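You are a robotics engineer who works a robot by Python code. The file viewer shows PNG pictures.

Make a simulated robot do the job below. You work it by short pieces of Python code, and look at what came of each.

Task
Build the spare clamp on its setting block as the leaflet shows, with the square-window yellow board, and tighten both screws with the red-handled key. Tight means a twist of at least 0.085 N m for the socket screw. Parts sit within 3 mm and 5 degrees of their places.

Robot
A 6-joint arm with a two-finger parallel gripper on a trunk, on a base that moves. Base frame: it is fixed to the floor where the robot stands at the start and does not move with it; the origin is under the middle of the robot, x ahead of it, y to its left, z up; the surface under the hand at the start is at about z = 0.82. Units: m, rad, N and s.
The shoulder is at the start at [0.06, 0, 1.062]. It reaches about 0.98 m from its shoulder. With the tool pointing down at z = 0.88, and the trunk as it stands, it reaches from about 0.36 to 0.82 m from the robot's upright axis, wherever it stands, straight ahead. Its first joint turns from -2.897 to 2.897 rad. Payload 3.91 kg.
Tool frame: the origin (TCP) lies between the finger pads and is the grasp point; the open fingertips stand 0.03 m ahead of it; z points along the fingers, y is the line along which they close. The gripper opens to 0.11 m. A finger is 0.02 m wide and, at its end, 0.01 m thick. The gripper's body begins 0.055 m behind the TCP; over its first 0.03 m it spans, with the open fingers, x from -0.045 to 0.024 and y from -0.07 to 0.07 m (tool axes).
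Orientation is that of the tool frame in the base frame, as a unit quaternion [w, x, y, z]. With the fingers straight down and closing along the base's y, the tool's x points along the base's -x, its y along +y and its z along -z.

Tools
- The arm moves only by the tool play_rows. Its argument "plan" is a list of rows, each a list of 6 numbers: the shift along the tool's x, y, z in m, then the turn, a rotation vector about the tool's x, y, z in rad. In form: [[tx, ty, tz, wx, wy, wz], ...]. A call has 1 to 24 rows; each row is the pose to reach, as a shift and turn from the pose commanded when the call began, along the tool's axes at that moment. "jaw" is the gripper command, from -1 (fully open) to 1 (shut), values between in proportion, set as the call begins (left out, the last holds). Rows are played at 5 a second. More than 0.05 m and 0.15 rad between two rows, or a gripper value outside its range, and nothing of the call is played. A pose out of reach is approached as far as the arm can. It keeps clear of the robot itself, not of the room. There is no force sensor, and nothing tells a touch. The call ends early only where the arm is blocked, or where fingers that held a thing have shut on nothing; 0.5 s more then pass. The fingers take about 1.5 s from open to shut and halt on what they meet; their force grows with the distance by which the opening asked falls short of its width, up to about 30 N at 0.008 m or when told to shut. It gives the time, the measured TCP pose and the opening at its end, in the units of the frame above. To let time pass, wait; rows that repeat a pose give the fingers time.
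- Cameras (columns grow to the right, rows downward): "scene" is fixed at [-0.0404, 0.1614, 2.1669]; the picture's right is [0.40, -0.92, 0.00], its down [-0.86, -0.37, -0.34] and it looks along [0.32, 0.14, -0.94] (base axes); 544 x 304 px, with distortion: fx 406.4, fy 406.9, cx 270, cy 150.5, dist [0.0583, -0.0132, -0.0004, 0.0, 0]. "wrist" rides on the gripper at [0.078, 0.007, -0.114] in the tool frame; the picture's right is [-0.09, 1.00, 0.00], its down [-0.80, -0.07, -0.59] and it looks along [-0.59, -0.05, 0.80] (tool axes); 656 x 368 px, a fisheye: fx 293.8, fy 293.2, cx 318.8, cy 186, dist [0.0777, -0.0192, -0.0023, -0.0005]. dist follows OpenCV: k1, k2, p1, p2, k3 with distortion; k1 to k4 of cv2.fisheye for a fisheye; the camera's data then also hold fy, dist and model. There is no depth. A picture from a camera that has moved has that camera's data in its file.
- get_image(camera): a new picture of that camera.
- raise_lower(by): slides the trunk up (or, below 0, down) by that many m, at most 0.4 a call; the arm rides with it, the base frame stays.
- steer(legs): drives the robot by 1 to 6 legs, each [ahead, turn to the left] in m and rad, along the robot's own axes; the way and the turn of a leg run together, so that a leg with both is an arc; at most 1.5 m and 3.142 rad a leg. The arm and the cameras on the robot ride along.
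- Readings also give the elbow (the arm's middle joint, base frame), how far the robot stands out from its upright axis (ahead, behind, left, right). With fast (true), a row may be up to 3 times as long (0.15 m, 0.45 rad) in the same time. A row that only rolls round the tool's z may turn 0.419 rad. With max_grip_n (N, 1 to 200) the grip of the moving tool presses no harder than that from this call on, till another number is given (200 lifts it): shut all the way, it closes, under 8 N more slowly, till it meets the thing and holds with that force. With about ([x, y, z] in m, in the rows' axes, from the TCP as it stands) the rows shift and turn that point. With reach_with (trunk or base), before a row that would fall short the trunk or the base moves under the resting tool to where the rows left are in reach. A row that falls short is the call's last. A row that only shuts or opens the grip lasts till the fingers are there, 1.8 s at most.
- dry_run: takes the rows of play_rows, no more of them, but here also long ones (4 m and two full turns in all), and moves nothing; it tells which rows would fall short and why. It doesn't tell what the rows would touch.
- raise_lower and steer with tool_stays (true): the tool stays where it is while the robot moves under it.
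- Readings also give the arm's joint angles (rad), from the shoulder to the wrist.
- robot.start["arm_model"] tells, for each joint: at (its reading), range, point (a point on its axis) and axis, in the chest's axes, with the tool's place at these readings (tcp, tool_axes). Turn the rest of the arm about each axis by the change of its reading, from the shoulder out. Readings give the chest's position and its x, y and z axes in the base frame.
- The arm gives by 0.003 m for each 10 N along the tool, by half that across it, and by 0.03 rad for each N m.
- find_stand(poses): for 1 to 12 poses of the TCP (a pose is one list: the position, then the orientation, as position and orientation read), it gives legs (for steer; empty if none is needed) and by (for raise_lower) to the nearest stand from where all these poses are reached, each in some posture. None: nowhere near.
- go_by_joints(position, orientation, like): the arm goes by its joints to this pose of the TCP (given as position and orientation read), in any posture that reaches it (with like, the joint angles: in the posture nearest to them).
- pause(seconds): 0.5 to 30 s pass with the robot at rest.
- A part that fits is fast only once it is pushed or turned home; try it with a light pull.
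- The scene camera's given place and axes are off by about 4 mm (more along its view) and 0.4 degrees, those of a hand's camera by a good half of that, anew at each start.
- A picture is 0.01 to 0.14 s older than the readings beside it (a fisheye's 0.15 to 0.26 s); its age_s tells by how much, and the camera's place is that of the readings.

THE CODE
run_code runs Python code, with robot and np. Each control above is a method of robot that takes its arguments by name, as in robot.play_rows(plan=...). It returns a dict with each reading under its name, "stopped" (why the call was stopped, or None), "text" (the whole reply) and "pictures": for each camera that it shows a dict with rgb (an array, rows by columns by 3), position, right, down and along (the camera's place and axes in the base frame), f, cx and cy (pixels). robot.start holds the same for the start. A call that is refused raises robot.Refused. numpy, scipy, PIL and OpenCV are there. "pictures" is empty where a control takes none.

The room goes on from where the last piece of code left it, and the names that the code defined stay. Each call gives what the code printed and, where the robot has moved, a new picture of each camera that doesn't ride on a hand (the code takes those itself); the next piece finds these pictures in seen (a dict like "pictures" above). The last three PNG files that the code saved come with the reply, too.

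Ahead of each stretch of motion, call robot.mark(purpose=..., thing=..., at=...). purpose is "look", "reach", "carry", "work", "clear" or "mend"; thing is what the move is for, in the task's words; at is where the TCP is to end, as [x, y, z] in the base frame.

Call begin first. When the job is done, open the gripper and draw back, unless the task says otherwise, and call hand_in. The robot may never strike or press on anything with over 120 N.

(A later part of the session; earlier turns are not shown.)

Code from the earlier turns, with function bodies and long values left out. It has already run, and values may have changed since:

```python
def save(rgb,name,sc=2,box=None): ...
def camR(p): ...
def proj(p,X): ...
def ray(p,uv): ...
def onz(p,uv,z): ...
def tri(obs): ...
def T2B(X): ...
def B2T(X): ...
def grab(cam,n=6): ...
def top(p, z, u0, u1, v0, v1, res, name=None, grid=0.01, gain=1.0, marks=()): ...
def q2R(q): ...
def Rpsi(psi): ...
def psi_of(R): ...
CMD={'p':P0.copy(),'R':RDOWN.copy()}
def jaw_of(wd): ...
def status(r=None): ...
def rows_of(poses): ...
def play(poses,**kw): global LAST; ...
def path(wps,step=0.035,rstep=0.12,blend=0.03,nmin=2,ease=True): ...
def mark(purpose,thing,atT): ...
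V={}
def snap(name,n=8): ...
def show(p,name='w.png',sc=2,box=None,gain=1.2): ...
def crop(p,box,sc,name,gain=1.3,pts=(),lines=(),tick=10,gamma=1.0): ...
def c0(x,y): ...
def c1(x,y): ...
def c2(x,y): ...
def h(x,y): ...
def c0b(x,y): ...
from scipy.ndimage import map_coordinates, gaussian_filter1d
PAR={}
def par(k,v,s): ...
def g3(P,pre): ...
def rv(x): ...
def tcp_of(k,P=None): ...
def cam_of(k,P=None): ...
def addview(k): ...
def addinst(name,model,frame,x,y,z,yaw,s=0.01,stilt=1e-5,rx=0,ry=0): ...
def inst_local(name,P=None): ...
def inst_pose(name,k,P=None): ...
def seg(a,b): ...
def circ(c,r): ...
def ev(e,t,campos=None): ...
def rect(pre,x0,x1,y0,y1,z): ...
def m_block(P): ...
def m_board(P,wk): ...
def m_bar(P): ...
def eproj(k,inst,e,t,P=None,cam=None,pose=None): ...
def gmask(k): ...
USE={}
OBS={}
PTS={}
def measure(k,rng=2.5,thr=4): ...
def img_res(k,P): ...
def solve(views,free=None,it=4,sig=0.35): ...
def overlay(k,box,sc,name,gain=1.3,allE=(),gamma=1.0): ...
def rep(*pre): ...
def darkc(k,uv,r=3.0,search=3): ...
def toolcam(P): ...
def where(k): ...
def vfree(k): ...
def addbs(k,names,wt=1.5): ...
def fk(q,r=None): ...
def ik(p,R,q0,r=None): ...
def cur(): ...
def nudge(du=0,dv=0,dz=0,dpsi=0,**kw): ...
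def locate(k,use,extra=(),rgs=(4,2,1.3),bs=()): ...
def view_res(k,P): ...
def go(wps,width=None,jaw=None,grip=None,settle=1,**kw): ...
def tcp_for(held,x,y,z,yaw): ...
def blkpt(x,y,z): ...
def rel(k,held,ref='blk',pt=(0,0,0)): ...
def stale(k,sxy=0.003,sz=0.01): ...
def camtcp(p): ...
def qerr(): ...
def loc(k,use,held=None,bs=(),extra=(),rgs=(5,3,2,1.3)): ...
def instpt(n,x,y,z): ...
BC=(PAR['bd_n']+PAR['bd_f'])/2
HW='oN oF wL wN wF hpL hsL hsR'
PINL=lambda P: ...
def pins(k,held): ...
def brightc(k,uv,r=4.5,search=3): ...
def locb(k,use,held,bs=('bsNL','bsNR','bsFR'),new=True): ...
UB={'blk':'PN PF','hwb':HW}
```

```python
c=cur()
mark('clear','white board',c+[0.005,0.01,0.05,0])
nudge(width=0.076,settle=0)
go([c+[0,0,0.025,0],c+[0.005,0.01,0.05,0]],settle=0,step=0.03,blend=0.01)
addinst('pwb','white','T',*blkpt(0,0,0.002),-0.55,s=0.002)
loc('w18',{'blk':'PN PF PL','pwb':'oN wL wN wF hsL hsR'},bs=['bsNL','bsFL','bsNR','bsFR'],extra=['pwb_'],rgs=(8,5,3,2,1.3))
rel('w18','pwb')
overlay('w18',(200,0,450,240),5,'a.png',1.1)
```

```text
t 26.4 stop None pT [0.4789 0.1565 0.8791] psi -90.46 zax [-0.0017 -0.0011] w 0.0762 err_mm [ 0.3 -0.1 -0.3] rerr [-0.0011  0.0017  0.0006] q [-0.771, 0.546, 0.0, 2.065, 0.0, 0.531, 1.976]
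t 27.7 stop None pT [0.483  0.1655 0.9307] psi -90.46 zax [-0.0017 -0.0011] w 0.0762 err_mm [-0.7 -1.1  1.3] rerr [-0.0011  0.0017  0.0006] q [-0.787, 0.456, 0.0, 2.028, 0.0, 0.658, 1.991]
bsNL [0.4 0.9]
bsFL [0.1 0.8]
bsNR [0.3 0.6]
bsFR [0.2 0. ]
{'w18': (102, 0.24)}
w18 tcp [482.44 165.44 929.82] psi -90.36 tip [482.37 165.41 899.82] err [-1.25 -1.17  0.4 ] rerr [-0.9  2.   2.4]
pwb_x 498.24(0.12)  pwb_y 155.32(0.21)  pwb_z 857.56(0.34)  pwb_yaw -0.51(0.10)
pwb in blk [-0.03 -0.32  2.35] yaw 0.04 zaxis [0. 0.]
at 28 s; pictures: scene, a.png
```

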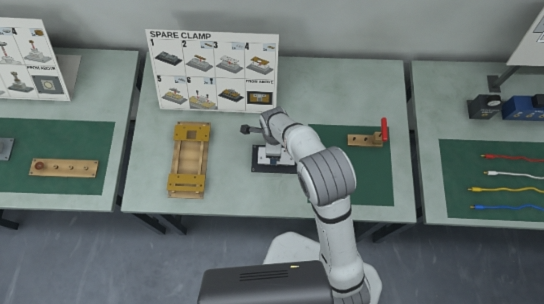

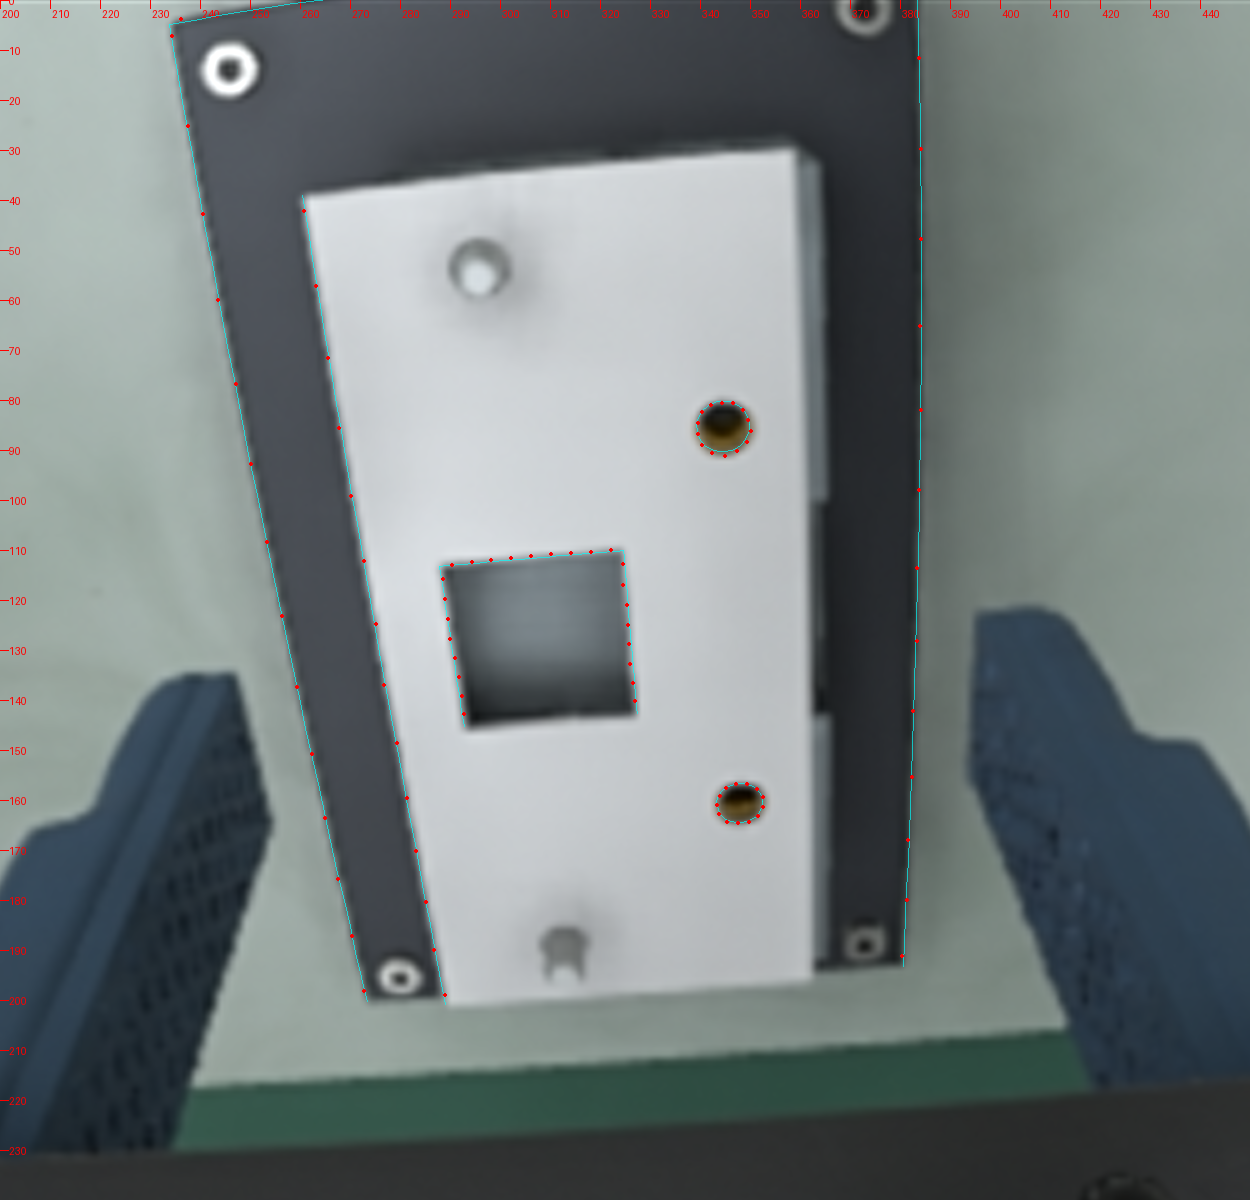

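```python
g=np.r_[instpt('yb',BC,0,0.0262),-90+np.degrees(PAR['yb_yaw'])-0.15];print(g)
mark('reach','square-window yellow board',g)
wp=[g+[0,-0.015,0.066,0],g+[0,0,0.014,0]]
print(robot.dry_run(plan=rows_of(path(wp+[g])))['text'])
go(wp,settle=2,step=0.04,blend=0.04);qerr()
snap('w19');addview('w19')
UY={'yb':'oN oF oR wL wN wF hpL hsL hsR hpR'}
locate('w19',UY,rgs=(5,3,2,1.3))
overlay('w19',(200,0,530,240),4.5,'a.png',1.1);show(V['w19'])
```

```text
[  0.5631   0.4561   0.8655 -90.7277]
every row is in reach
t 30.4 stop None pT [0.5644 0.4563 0.8789] psi -90.46 zax [-0.0017 -0.0011] w 0.0762 err_mm [ 1.3  0.2 -0.6] rerr [-0.0011  0.0017  0.0046] q [-1.127, 1.016, 0.0, 1.089, 0.0, 1.037, 2.334]
fk [ 1.  -1.5  0.6] q-qc [ 2.5 -1.4  0.   1.1 -0.1  0.8 -5.6]
{'w19': (130, 0.34)}
w19 tcp [564.57 457.01 877.67] psi -90.38 tip [564.54 457.04 847.67] err [ 1.43  0.91 -1.82] rerr [1.3 1.  6.1]
at 30 s; pictures: scene, a.png, w.png
```

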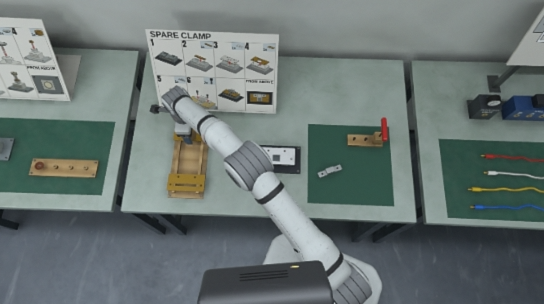

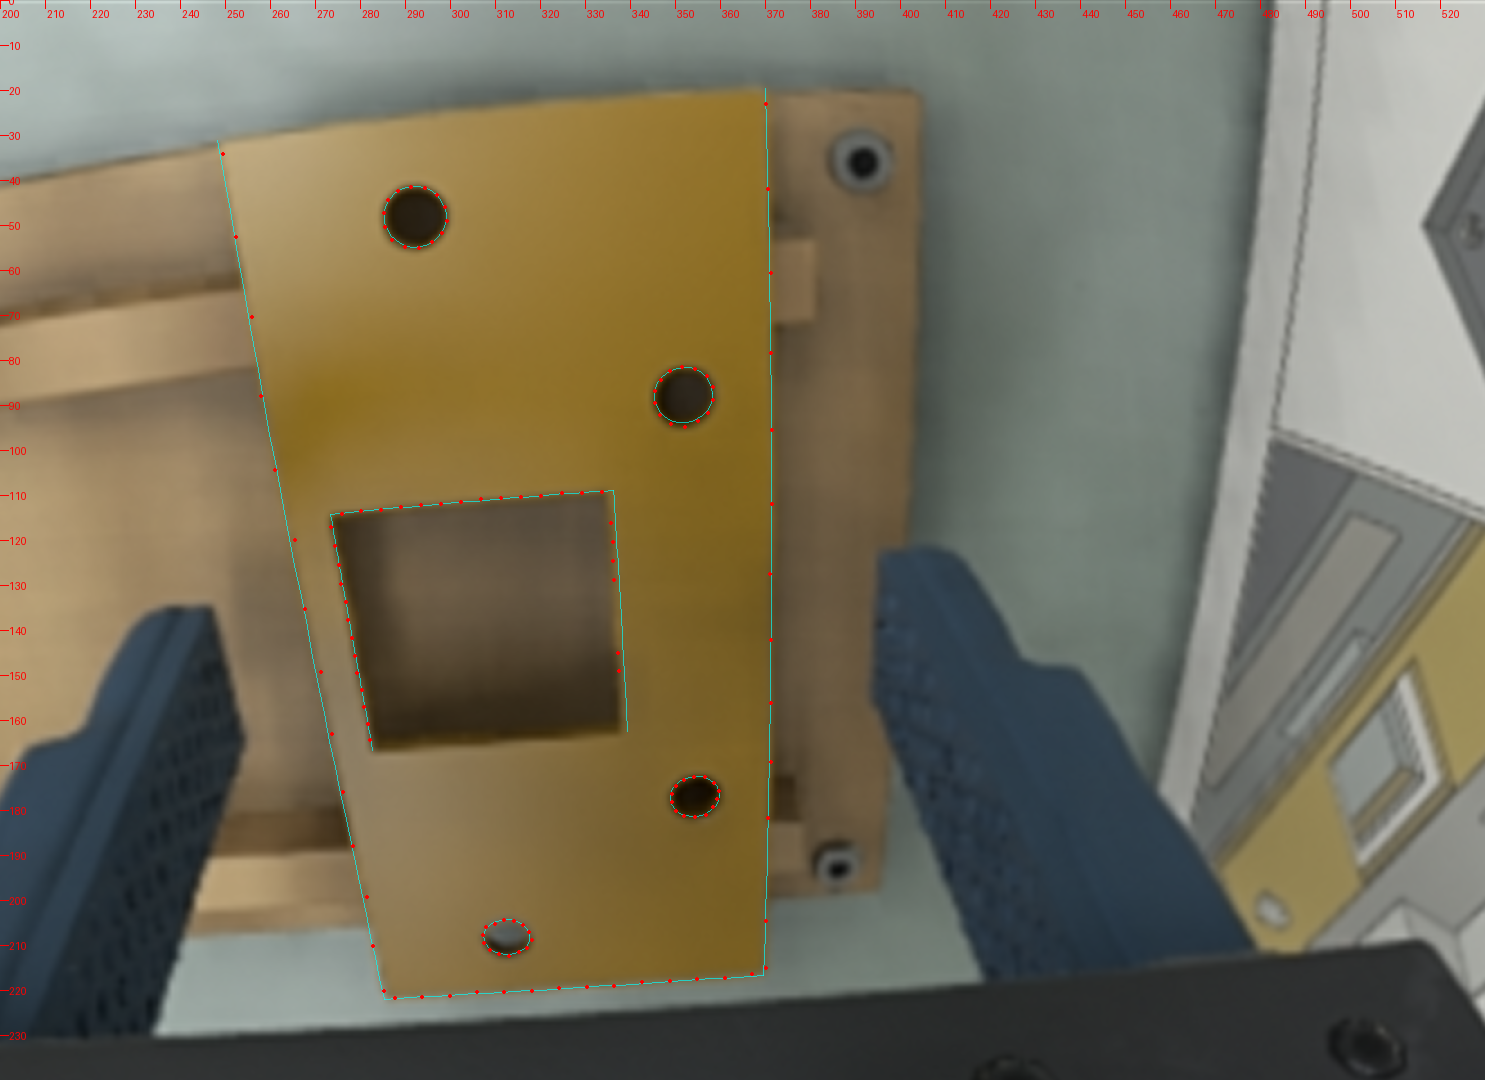

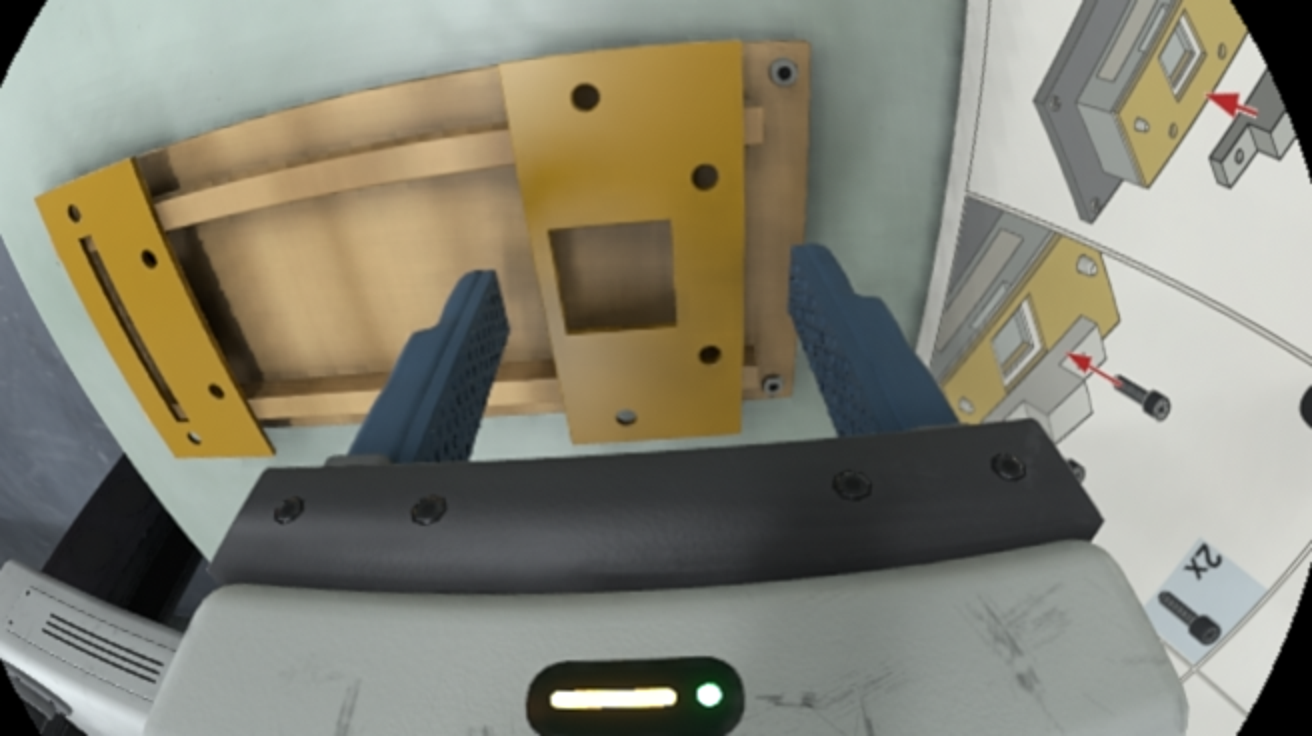

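```python
nudge(-1.4,-0.7,-13.3,0,settle=2,step=0.007);qerr()
UY={'yb':'oF wL wN hpL hsL hsR'}
snap('w20');addview('w20');locate('w20',UY,rgs=(5,3,2,1.3))
dz=(tcp_of('w20')[0][2]-PAR['yb_z'])*1000;print(dz)
if 24<dz<27:
    nudge(jaw=1,grip=14,settle=0)
    addinst('hyb','yellow','H',0.0003,0.019,-dz/1000,90,s=0.003,stilt=0.004)
    HY='oN oF wL wN hpL hsL hsR'
    snap('w21');addview('w21')
    locate('w21',{'hyb':HY},extra=['hyb_'],rgs=(4,3,2,1.3))
    overlay('w21',(180,0,560,250),4,'a.png',1.1)
```

```text
t 31.3 stop None pT [0.5624 0.4534 0.8669] psi -90.88 zax [0. 0.] w 0.0762 err_mm [ 0.7 -2.   0.7] rerr [ 0.      0.     -0.0026] q [-1.127, 1.026, 0.0, 1.107, 0.0, 1.009, 2.34]
fk [ 0.5 -2.5  0.8] q-qc [ 3.1 -4.5  0.   7.  -0.1 -1.9 -0.3]
{'w20': (81, 0.21)}
w20 tcp [563.   454.85 865.88] psi -90.84 tip [562.97 454.87 835.88] err [ 1.26 -0.54 -0.31] rerr [ 0.4  0.9 -1.9]
26.590712042065867
t 33.3 stop None pT [0.5615 0.4532 0.8672] psi -90.88 zax [0. 0.] w 0.0572 err_mm [-0.3 -2.2  1. ] rerr [ 0.      0.     -0.0026] q [-1.129, 1.026, 0.0, 1.107, 0.0, 1.011, 2.342]
{'w21': (85, 0.25)}
w21 tcp [561.79 453.78 867.08] psi -90.88 tip [561.77 453.75 837.08] err [ 0.06 -1.62  0.89] rerr [-0.9  0.8 -2.6]
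hyb_x -1.20(0.07)  hyb_y 18.88(0.04)  hyb_z -26.40(0.15)  hyb_yaw 90.27(0.06)  hyb_rx 2.26(3.29)  hyb_ry -1.24(2.65)
at 33 s; pictures: scene, a.png
```

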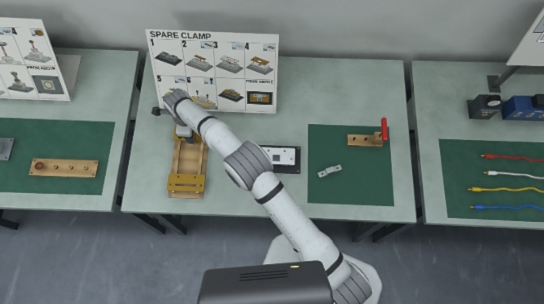

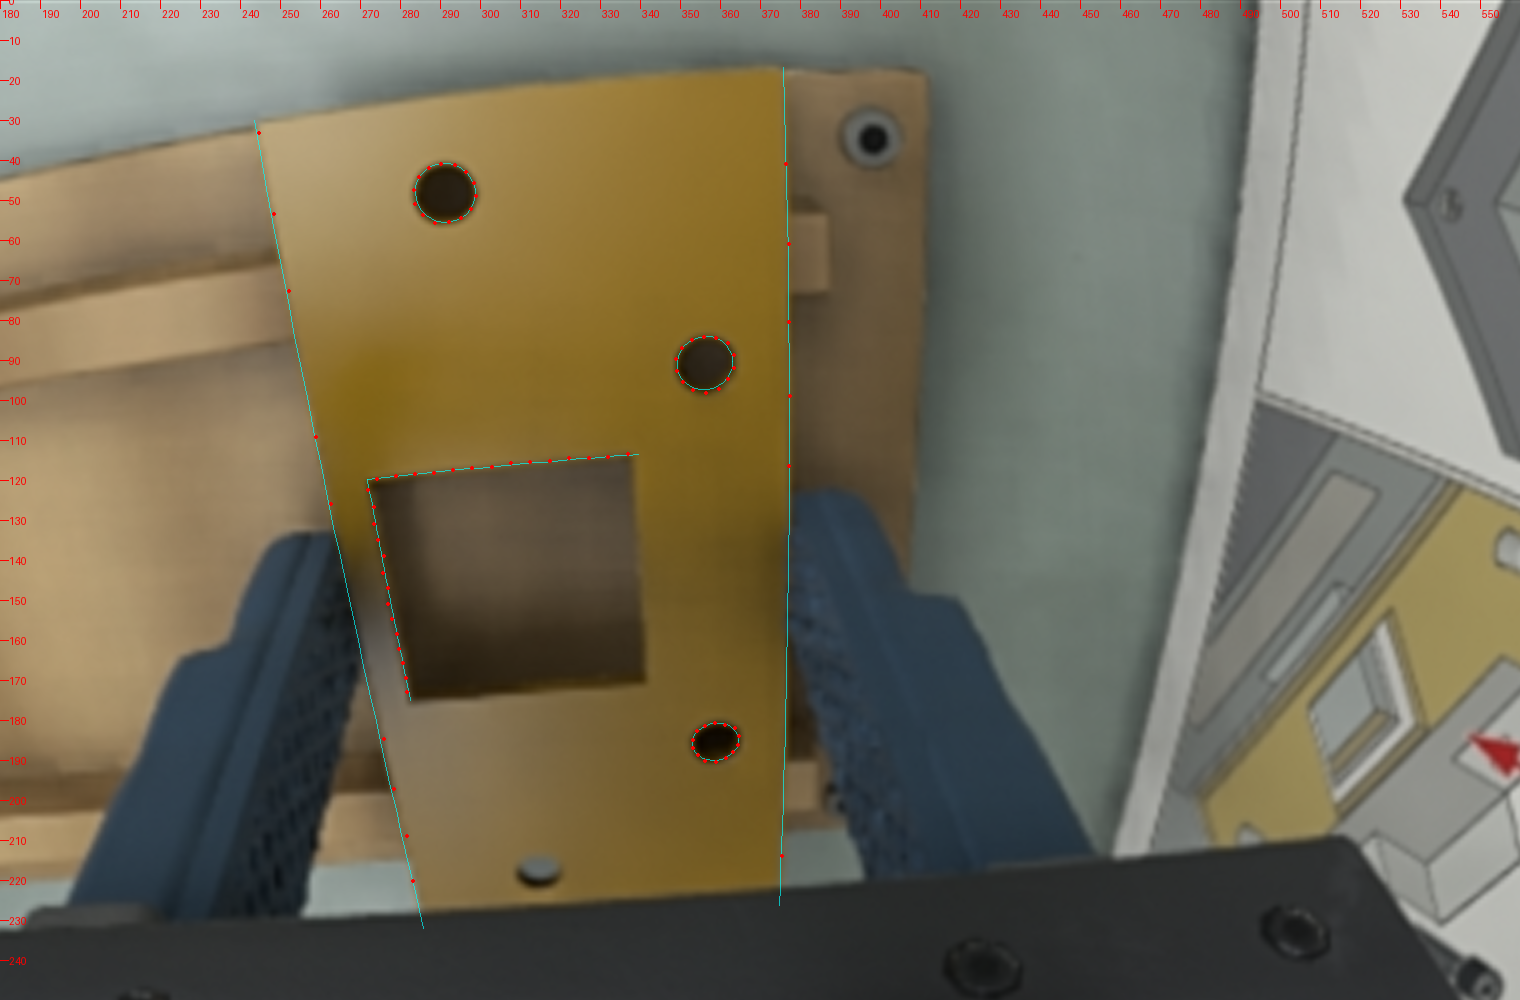

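```python
tg=tcp_for('hyb',*blkpt(0,0,0.005),PAR['blk_yaw']);print(tg)
mark('carry','square-window yellow board',tg)
c=cur();e=np.array([-0.0006,0.0003,-0.0005,-0.05])
go([c+[0,0,0.062,0],tg+e+[0,0.005,0.045,0],tg+e+[0,0,0.0135,0]],step=0.033,settle=2,blend=0.04);qerr()
UB={'blk':'PN PF','hyb':HY}
locb('w22',UB,'hyb')
```

```text
[  0.4794   0.1547   0.8866 -90.8192]
t 36.6 stop None pT [0.4777 0.1552 0.9002] psi -90.88 zax [-0.0017 -0.0011] w 0.0572 err_mm [-1.1  0.2  0.6] rerr [-0.0011  0.0017 -0.0001] q [-0.771, 0.499, 0.0, 2.068, 0.0, 0.578, 1.986]
fk [-2.2 -0.7  0.8] q-qc [-0.5 -4.2  0.   4.7 -0.2  3.   3. ]
pin [ 1.4 -0.4]
{'w22': (102, 0.35)}
w22 tcp [476.74 155.17 900.43] psi -90.90 tip [476.63 155.14 870.43] err [-2.04  0.17  0.82] rerr [-1.3  3.7 -0.6]
bsNL [0.1 0.8]
bsNR [ 0.1 -0.6]
bsFR [ 0.  -0.3]
{'w22': (110, 0.35)}
w22 tcp [476.75 155.24 900.61] psi -90.91 tip [476.63 155.16 870.61] err [-2.03  0.24  1.  ] rerr [-2.7  3.8 -0.7]
hyb_x -1.27(0.07)  hyb_y 18.82(0.04)  hyb_z -26.35(0.15)  hyb_yaw 90.25(0.05)  hyb_rx 2.66(3.32)  hyb_ry 0.14(2.54)
hyb in blk [-2.79  0.48 18.98] yaw -0.10 zaxis [1.1 2.6]
hole-pin 1 [-2.7   0.53 18.87]
hole-pin -1 [-2.89  0.53 19.14]
at 37 s; pictures: scene, a.png
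```

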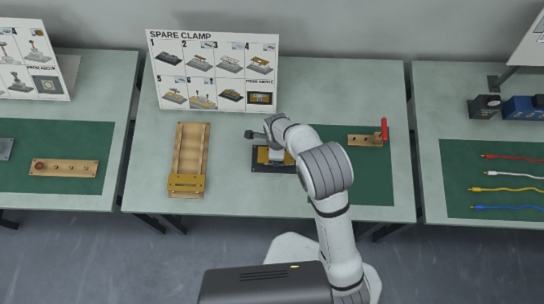

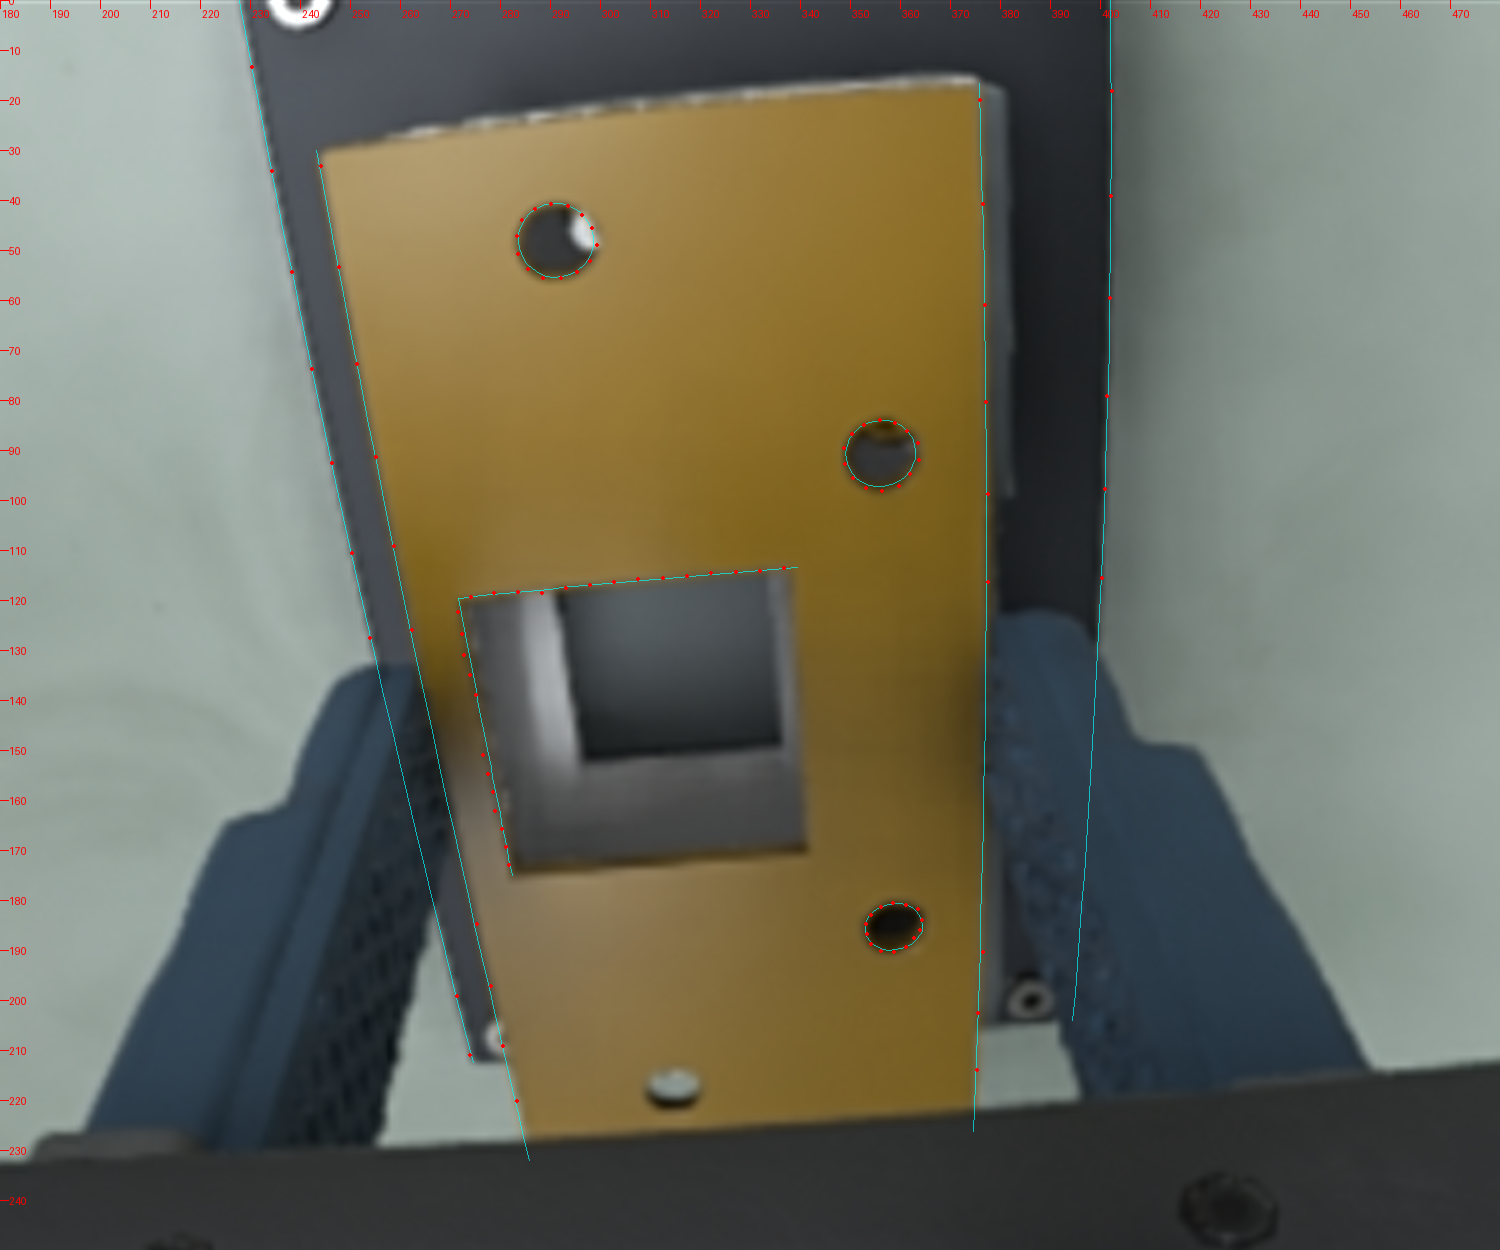

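```python
nudge(2.0,-0.4,-3,0.05,settle=2);qerr()
locb('w23',UB,'hyb',bs=('bsFR',))
```

```text
t 37.3 stop None pT [0.4805 0.1537 0.8971] psi -90.88 zax [-0.0011  0.0017] w 0.0572 err_mm [-0.3 -0.9  0.5] rerr [ 0.0017  0.0011 -0.001 ] q [-0.766, 0.51, 0.0, 2.059, 0.0, 0.574, 1.979]
fk [-0.1 -1.1  0.9] q-qc [ 2.  -2.1  0.   0.3 -0.2  3.3 -0.7]
pin [0.9 1.8]
{'w23': (101, 0.35)}
w23 tcp [480.27 154.67 897.84] psi -90.90 tip [480.3  154.72 867.84] err [-0.51  0.06  1.23] rerr [ 1.7 -0.8 -1.4]
bsFR [ 0.  -0.6]
{'w23': (103, 0.31)}
w23 tcp [480.22 154.71 898.  ] psi -90.92 tip [480.26 154.7  868.  ] err [-0.56  0.11  1.39] rerr [-0.5 -1.3 -1.8]
hyb_x -1.37(0.08)  hyb_y 18.89(0.04)  hyb_z -26.20(0.15)  hyb_yaw 90.23(0.05)  hyb_rx 0.77(3.35)  hyb_ry -0.15(2.52)
hyb in blk [ 0.89  0.13 16.61] yaw -0.14 zaxis [-2.1  0.6]
hole-pin 1 [ 1.02  0.2  16.52]
hole-pin -1 [ 0.76  0.2  16.59]
at 37 s; pictures: scene, a.png
```

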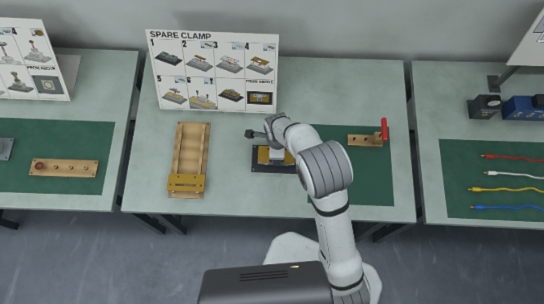

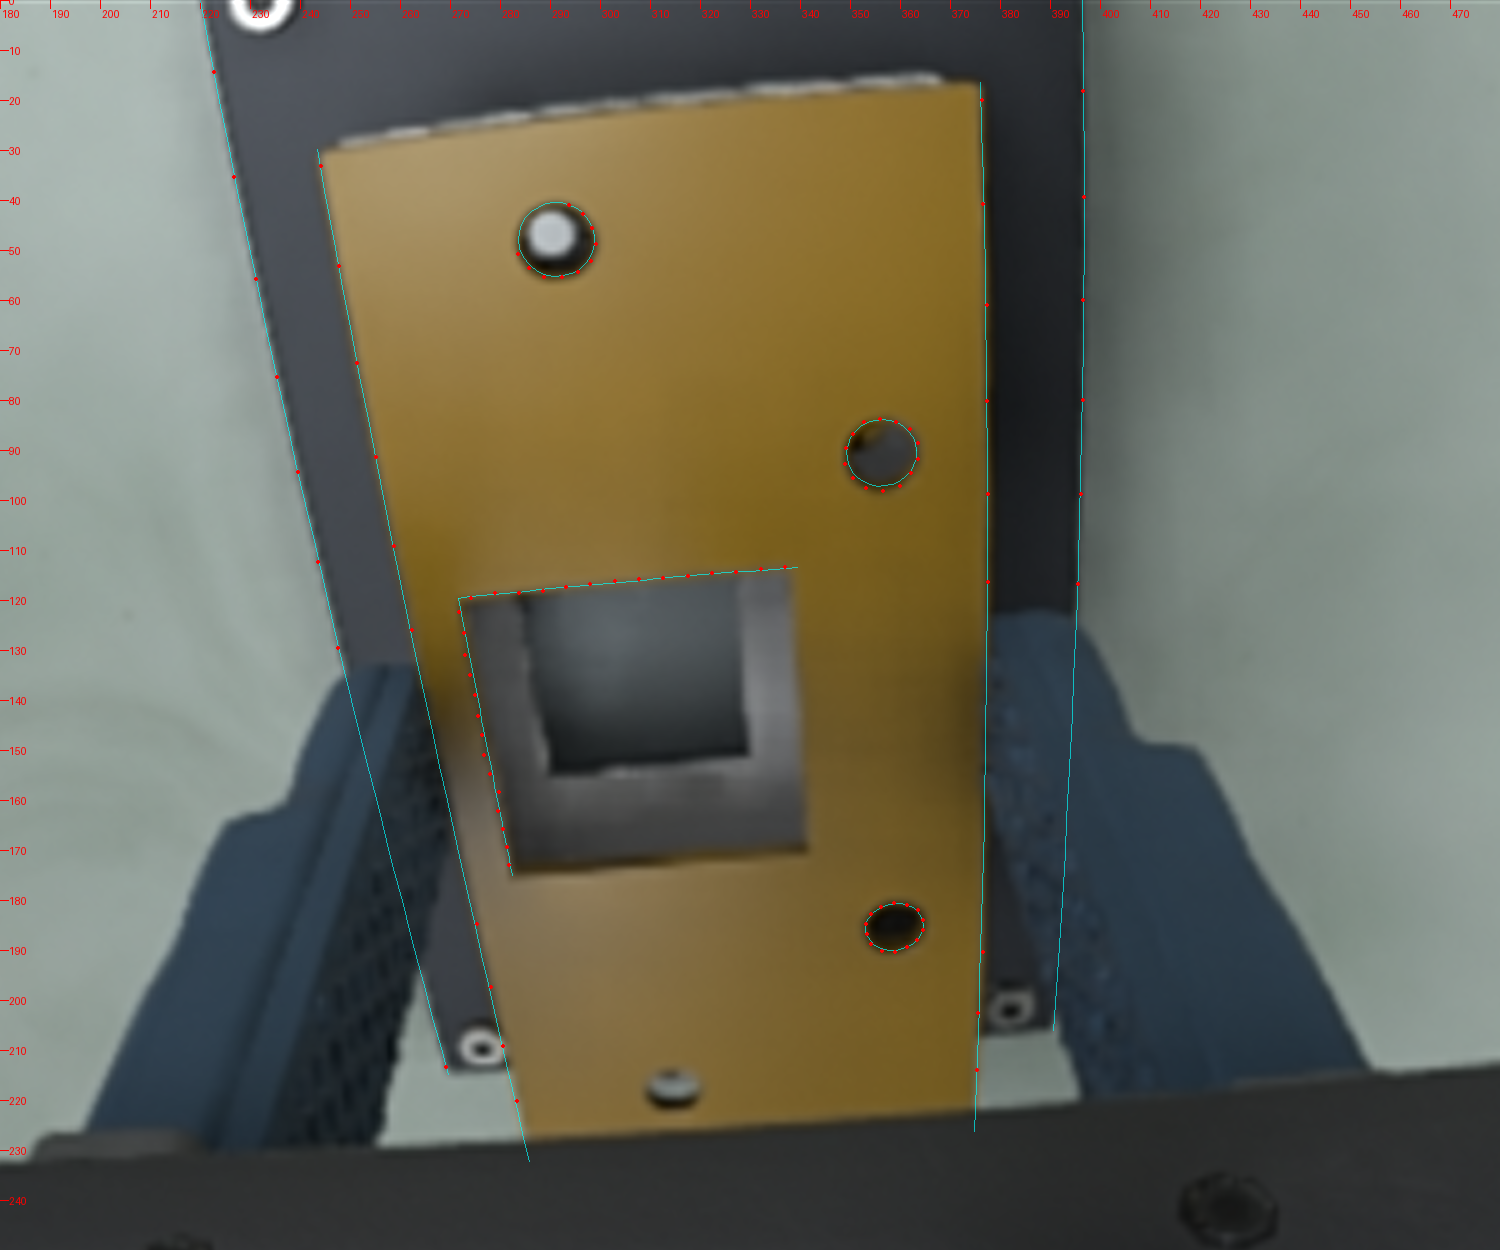

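```python
nudge(-1.4,0,-1.2,0.05,settle=2);qerr()
locb('w24',UB,'hyb',bs=('bsFR',))
```

```text
t 38.0 stop None pT [0.4792 0.1523 0.8968] psi -90.88 zax [-0.0011  0.0017] w 0.0572 err_mm [-0.2 -2.3  1.4] rerr [ 0.0017  0.0011 -0.0019] q [-0.766, 0.508, 0.0, 2.066, 0.0, 0.567, 1.979]
fk [-0.2 -1.7  1.3] q-qc [ 3.2 -4.   0.   2.4 -0.2  1.3 -1. ]
pin [0.8 3.1]
{'w24': (105, 0.39)}
w24 tcp [478.98 153.72 896.07] psi -90.88 tip [478.99 153.76 866.07] err [-0.4  -0.89  0.66] rerr [ 1.3 -0.4 -1.9]
bsFR [ 0.1 -0.7]
{'w24': (103, 0.37)}
w24 tcp [478.92 153.75 896.26] psi -90.92 tip [478.94 153.73 866.26] err [-0.46 -0.85  0.85] rerr [-0.7 -0.8 -2.6]
hyb_x -1.31(0.08)  hyb_y 18.93(0.04)  hyb_z -26.30(0.16)  hyb_yaw 90.24(0.06)  hyb_rx 1.92(3.36)  hyb_ry 1.19(2.65)
hyb in blk [-0.38 -0.91 14.77] yaw -0.13 zaxis [-2.7 -0.5]
hole-pin 1 [-0.26 -0.84 14.72]
hole-pin -1 [-0.5  -0.84 14.67]
at 38 s; pictures: scene, a.png
```

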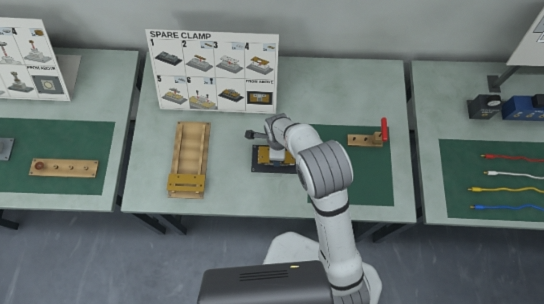

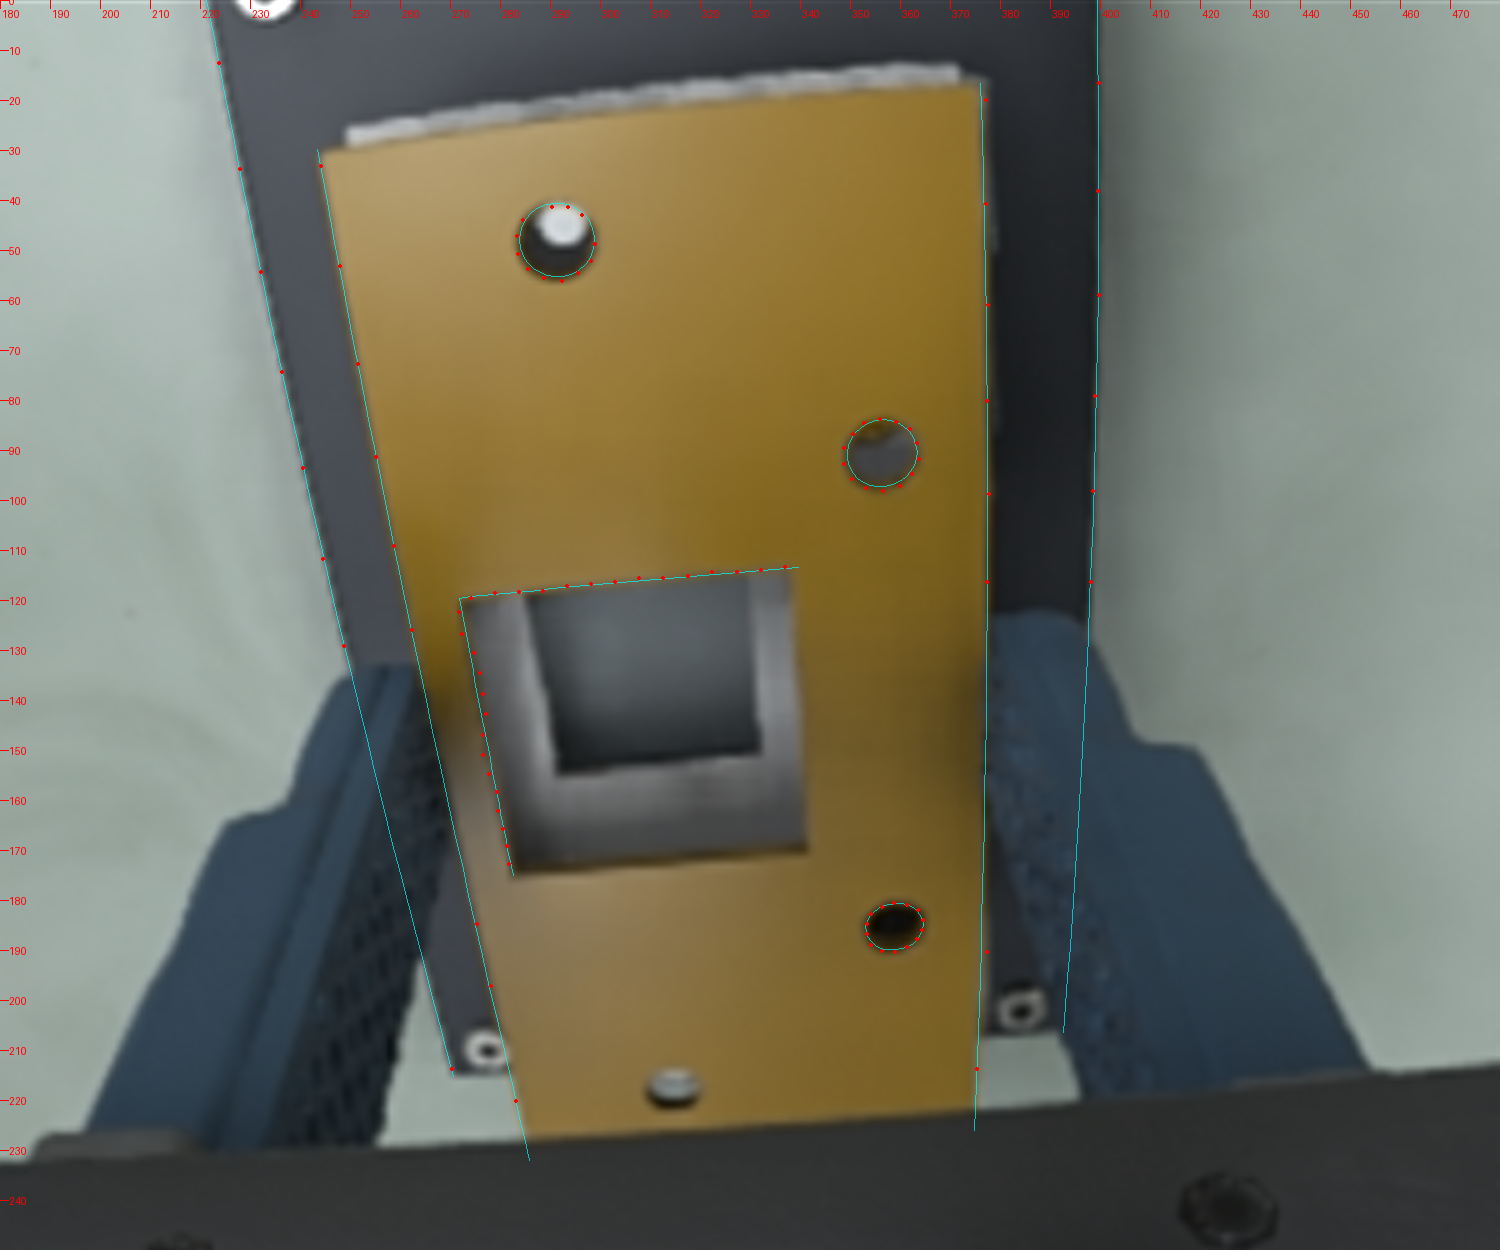

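```python
def steps(L,settle=2,**kw):
    c=cur();ps=[]
    for d in L:
        q=c+[d[0]/1000,d[1]/1000,d[2]/1000,d[3] if len(d)>3 else 0];ps.append((T2B(q[:3]),Rpsi(q[3])))
    r=play(ps+[ps[-1]]*settle,**kw);CMD['psi']=q[3];return r
steps([(0.15,0.6,-0.2),(0.15,0.6,-1.5),(0.1,0.5,-4.5),(0.1,0.4,-7.5),(0.1,0.4,-9.0)]);qerr()
locb('w25',{'blk':'PN PF','hyb':'oN wL wN hsL hsR'},'hyb',bs=('bsFR','bsNR'))
```

```text
t 39.5 stop None pT [0.4798 0.1563 0.8882] psi -90.88 zax [0. 0.] w 0.0572 err_mm [0.3 1.3 1.8] rerr [ 0.      0.     -0.0019] q [-0.768, 0.527, 0.0, 2.066, -0.002, 0.55, 1.983]
fk [-0.4 -1.5  1.8] q-qc [ 2.1 -4.7  0.   1.8 -2.   4.3  2. ]
pin [ 1. -4.]
{'w25': (80, 0.5)}
w25 tcp [479.13 154.62 888.32] psi -90.91 tip [479.2  154.6  858.32] err [-0.35 -0.39  1.91] rerr [-0.4 -2.4 -2.5]
bsFR [ 0.3 -0.3]
bsNR [-0.1 -0.3]
{'w25': (83, 0.41)}
w25 tcp [479.12 154.61 888.35] psi -90.91 tip [479.19 154.55 858.35] err [-0.36 -0.4   1.94] rerr [-2.  -2.4 -2.5]
hyb_x -0.86(0.11)  hyb_y 19.08(0.05)  hyb_z -27.21(0.22)  hyb_yaw 90.54(0.08)  hyb_rx -0.12(3.48)  hyb_ry -1.08(3.05)
hyb in blk [ 0.01 -0.53  5.98] yaw 0.18 zaxis [-2.3  3.1]
hole-pin 1 [-0.16 -0.62  5.75]
hole-pin -1 [ 0.17 -0.62  6.07]
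at 40 s; pictures: scene, a.png
```

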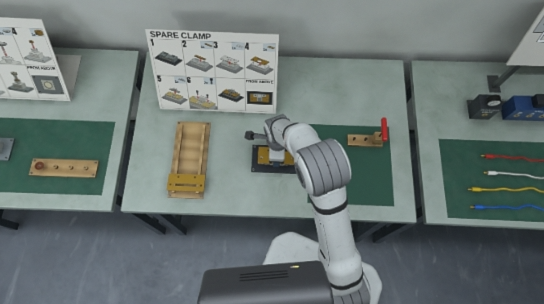

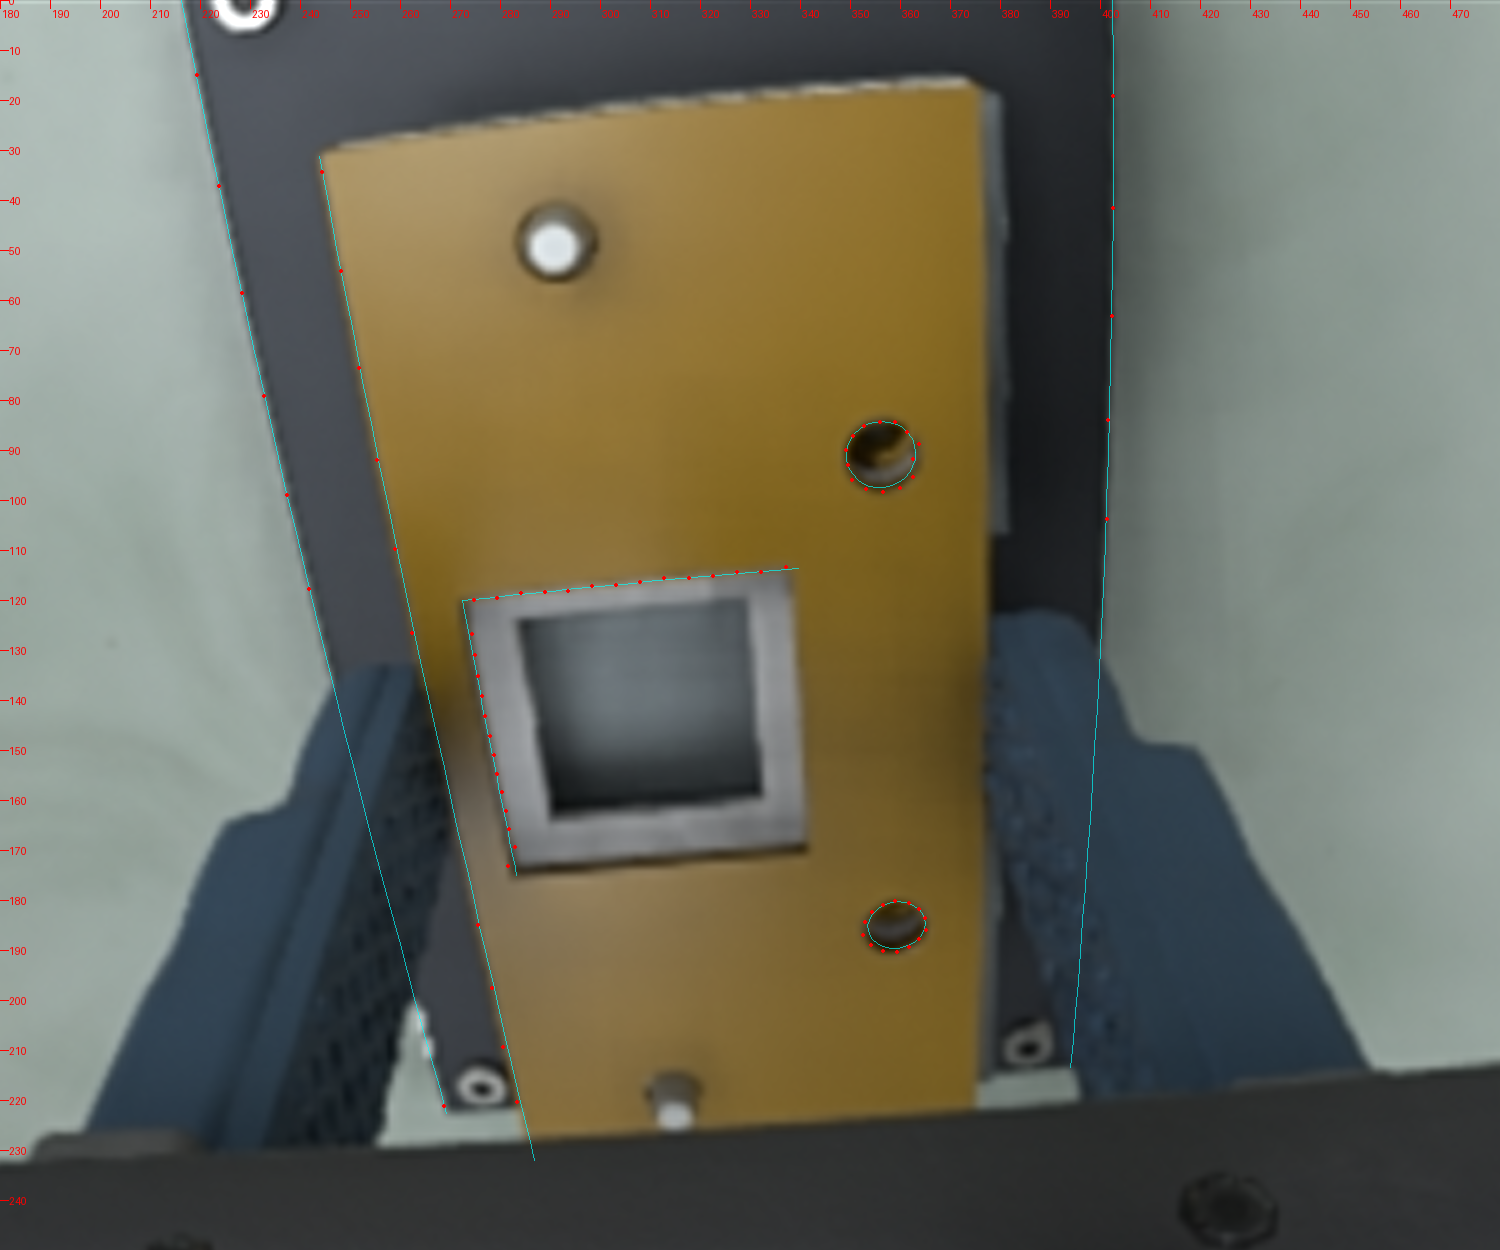

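```python
nudge(0,0.2,-1.0,settle=0)
c=cur()
mark('clear','square-window yellow board',c+[0,0,0.055,0])
nudge(width=0.072,settle=0)
go([c+[0,0,0.055,0]],settle=0,step=0.03)
addinst('pyb','yellow','T',*blkpt(0,0,0.005),-0.55,s=0.002)
loc('w26',{'blk':'PN PF','pyb':'oN oR wL wN wF hsL hsR','pwb':'wL wN wF'},bs=['bsNL','bsNR','bsFR'],extra=['pyb_'],rgs=(8,5,3,2,1.3))
rel('w26','pyb')
overlay('w26',(200,0,450,240),5,'a.png',1.1)
crop(V['w1'],(40,110,110,180),12,'b.png',1.3);crop(V['w2'],(0,145,70,215),12,'c.png',1.3)
```

```text
t 39.8 stop None pT [0.4798 0.1563 0.8882] psi -90.88 zax [0. 0.] w 0.0572 err_mm [0.3 1.1 2.8] rerr [ 0.      0.     -0.0019] q [-0.768, 0.527, 0.0, 2.065, -0.002, 0.55, 1.983]
t 40.6 stop None pT [0.479  0.1543 0.8862] psi -90.88 zax [0. 0.] w 0.0723 err_mm [-0.5 -1.   0.8] rerr [ 0.      0.     -0.0019] q [-0.768, 0.531, 0.0, 2.066, -0.002, 0.545, 1.983]
t 41.8 stop None pT [0.4808 0.1541 0.942 ] psi -90.94 zax [0. 0.] w 0.0723 err_mm [ 1.3 -1.1  1.6] rerr [ 0.     0.    -0.003] q [-0.766, 0.422, 0.0, 2.042, 0.0, 0.677, 1.981]
bsNL [-2. -2.]
bsNR [0.2 0. ]
bsFR [-0.1 -0.1]
{'w26': (139, 0.32)}
w26 tcp [481.04 153.42 938.35] psi -90.91 tip [481.04 153.44 908.35] err [ 1.56 -1.78 -2.06] rerr [ 0.7  0.  -2.5]
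pyb_x 498.51(0.08)  pyb_y 154.77(0.16)  pyb_z 860.40(0.31)  pyb_yaw -0.55(0.10)
pyb in blk [ 0.24 -0.87  5.19] yaw 0.00 zaxis [0. 0.]
at 42 s; pictures: scene, a.png, b.png, c.png
```

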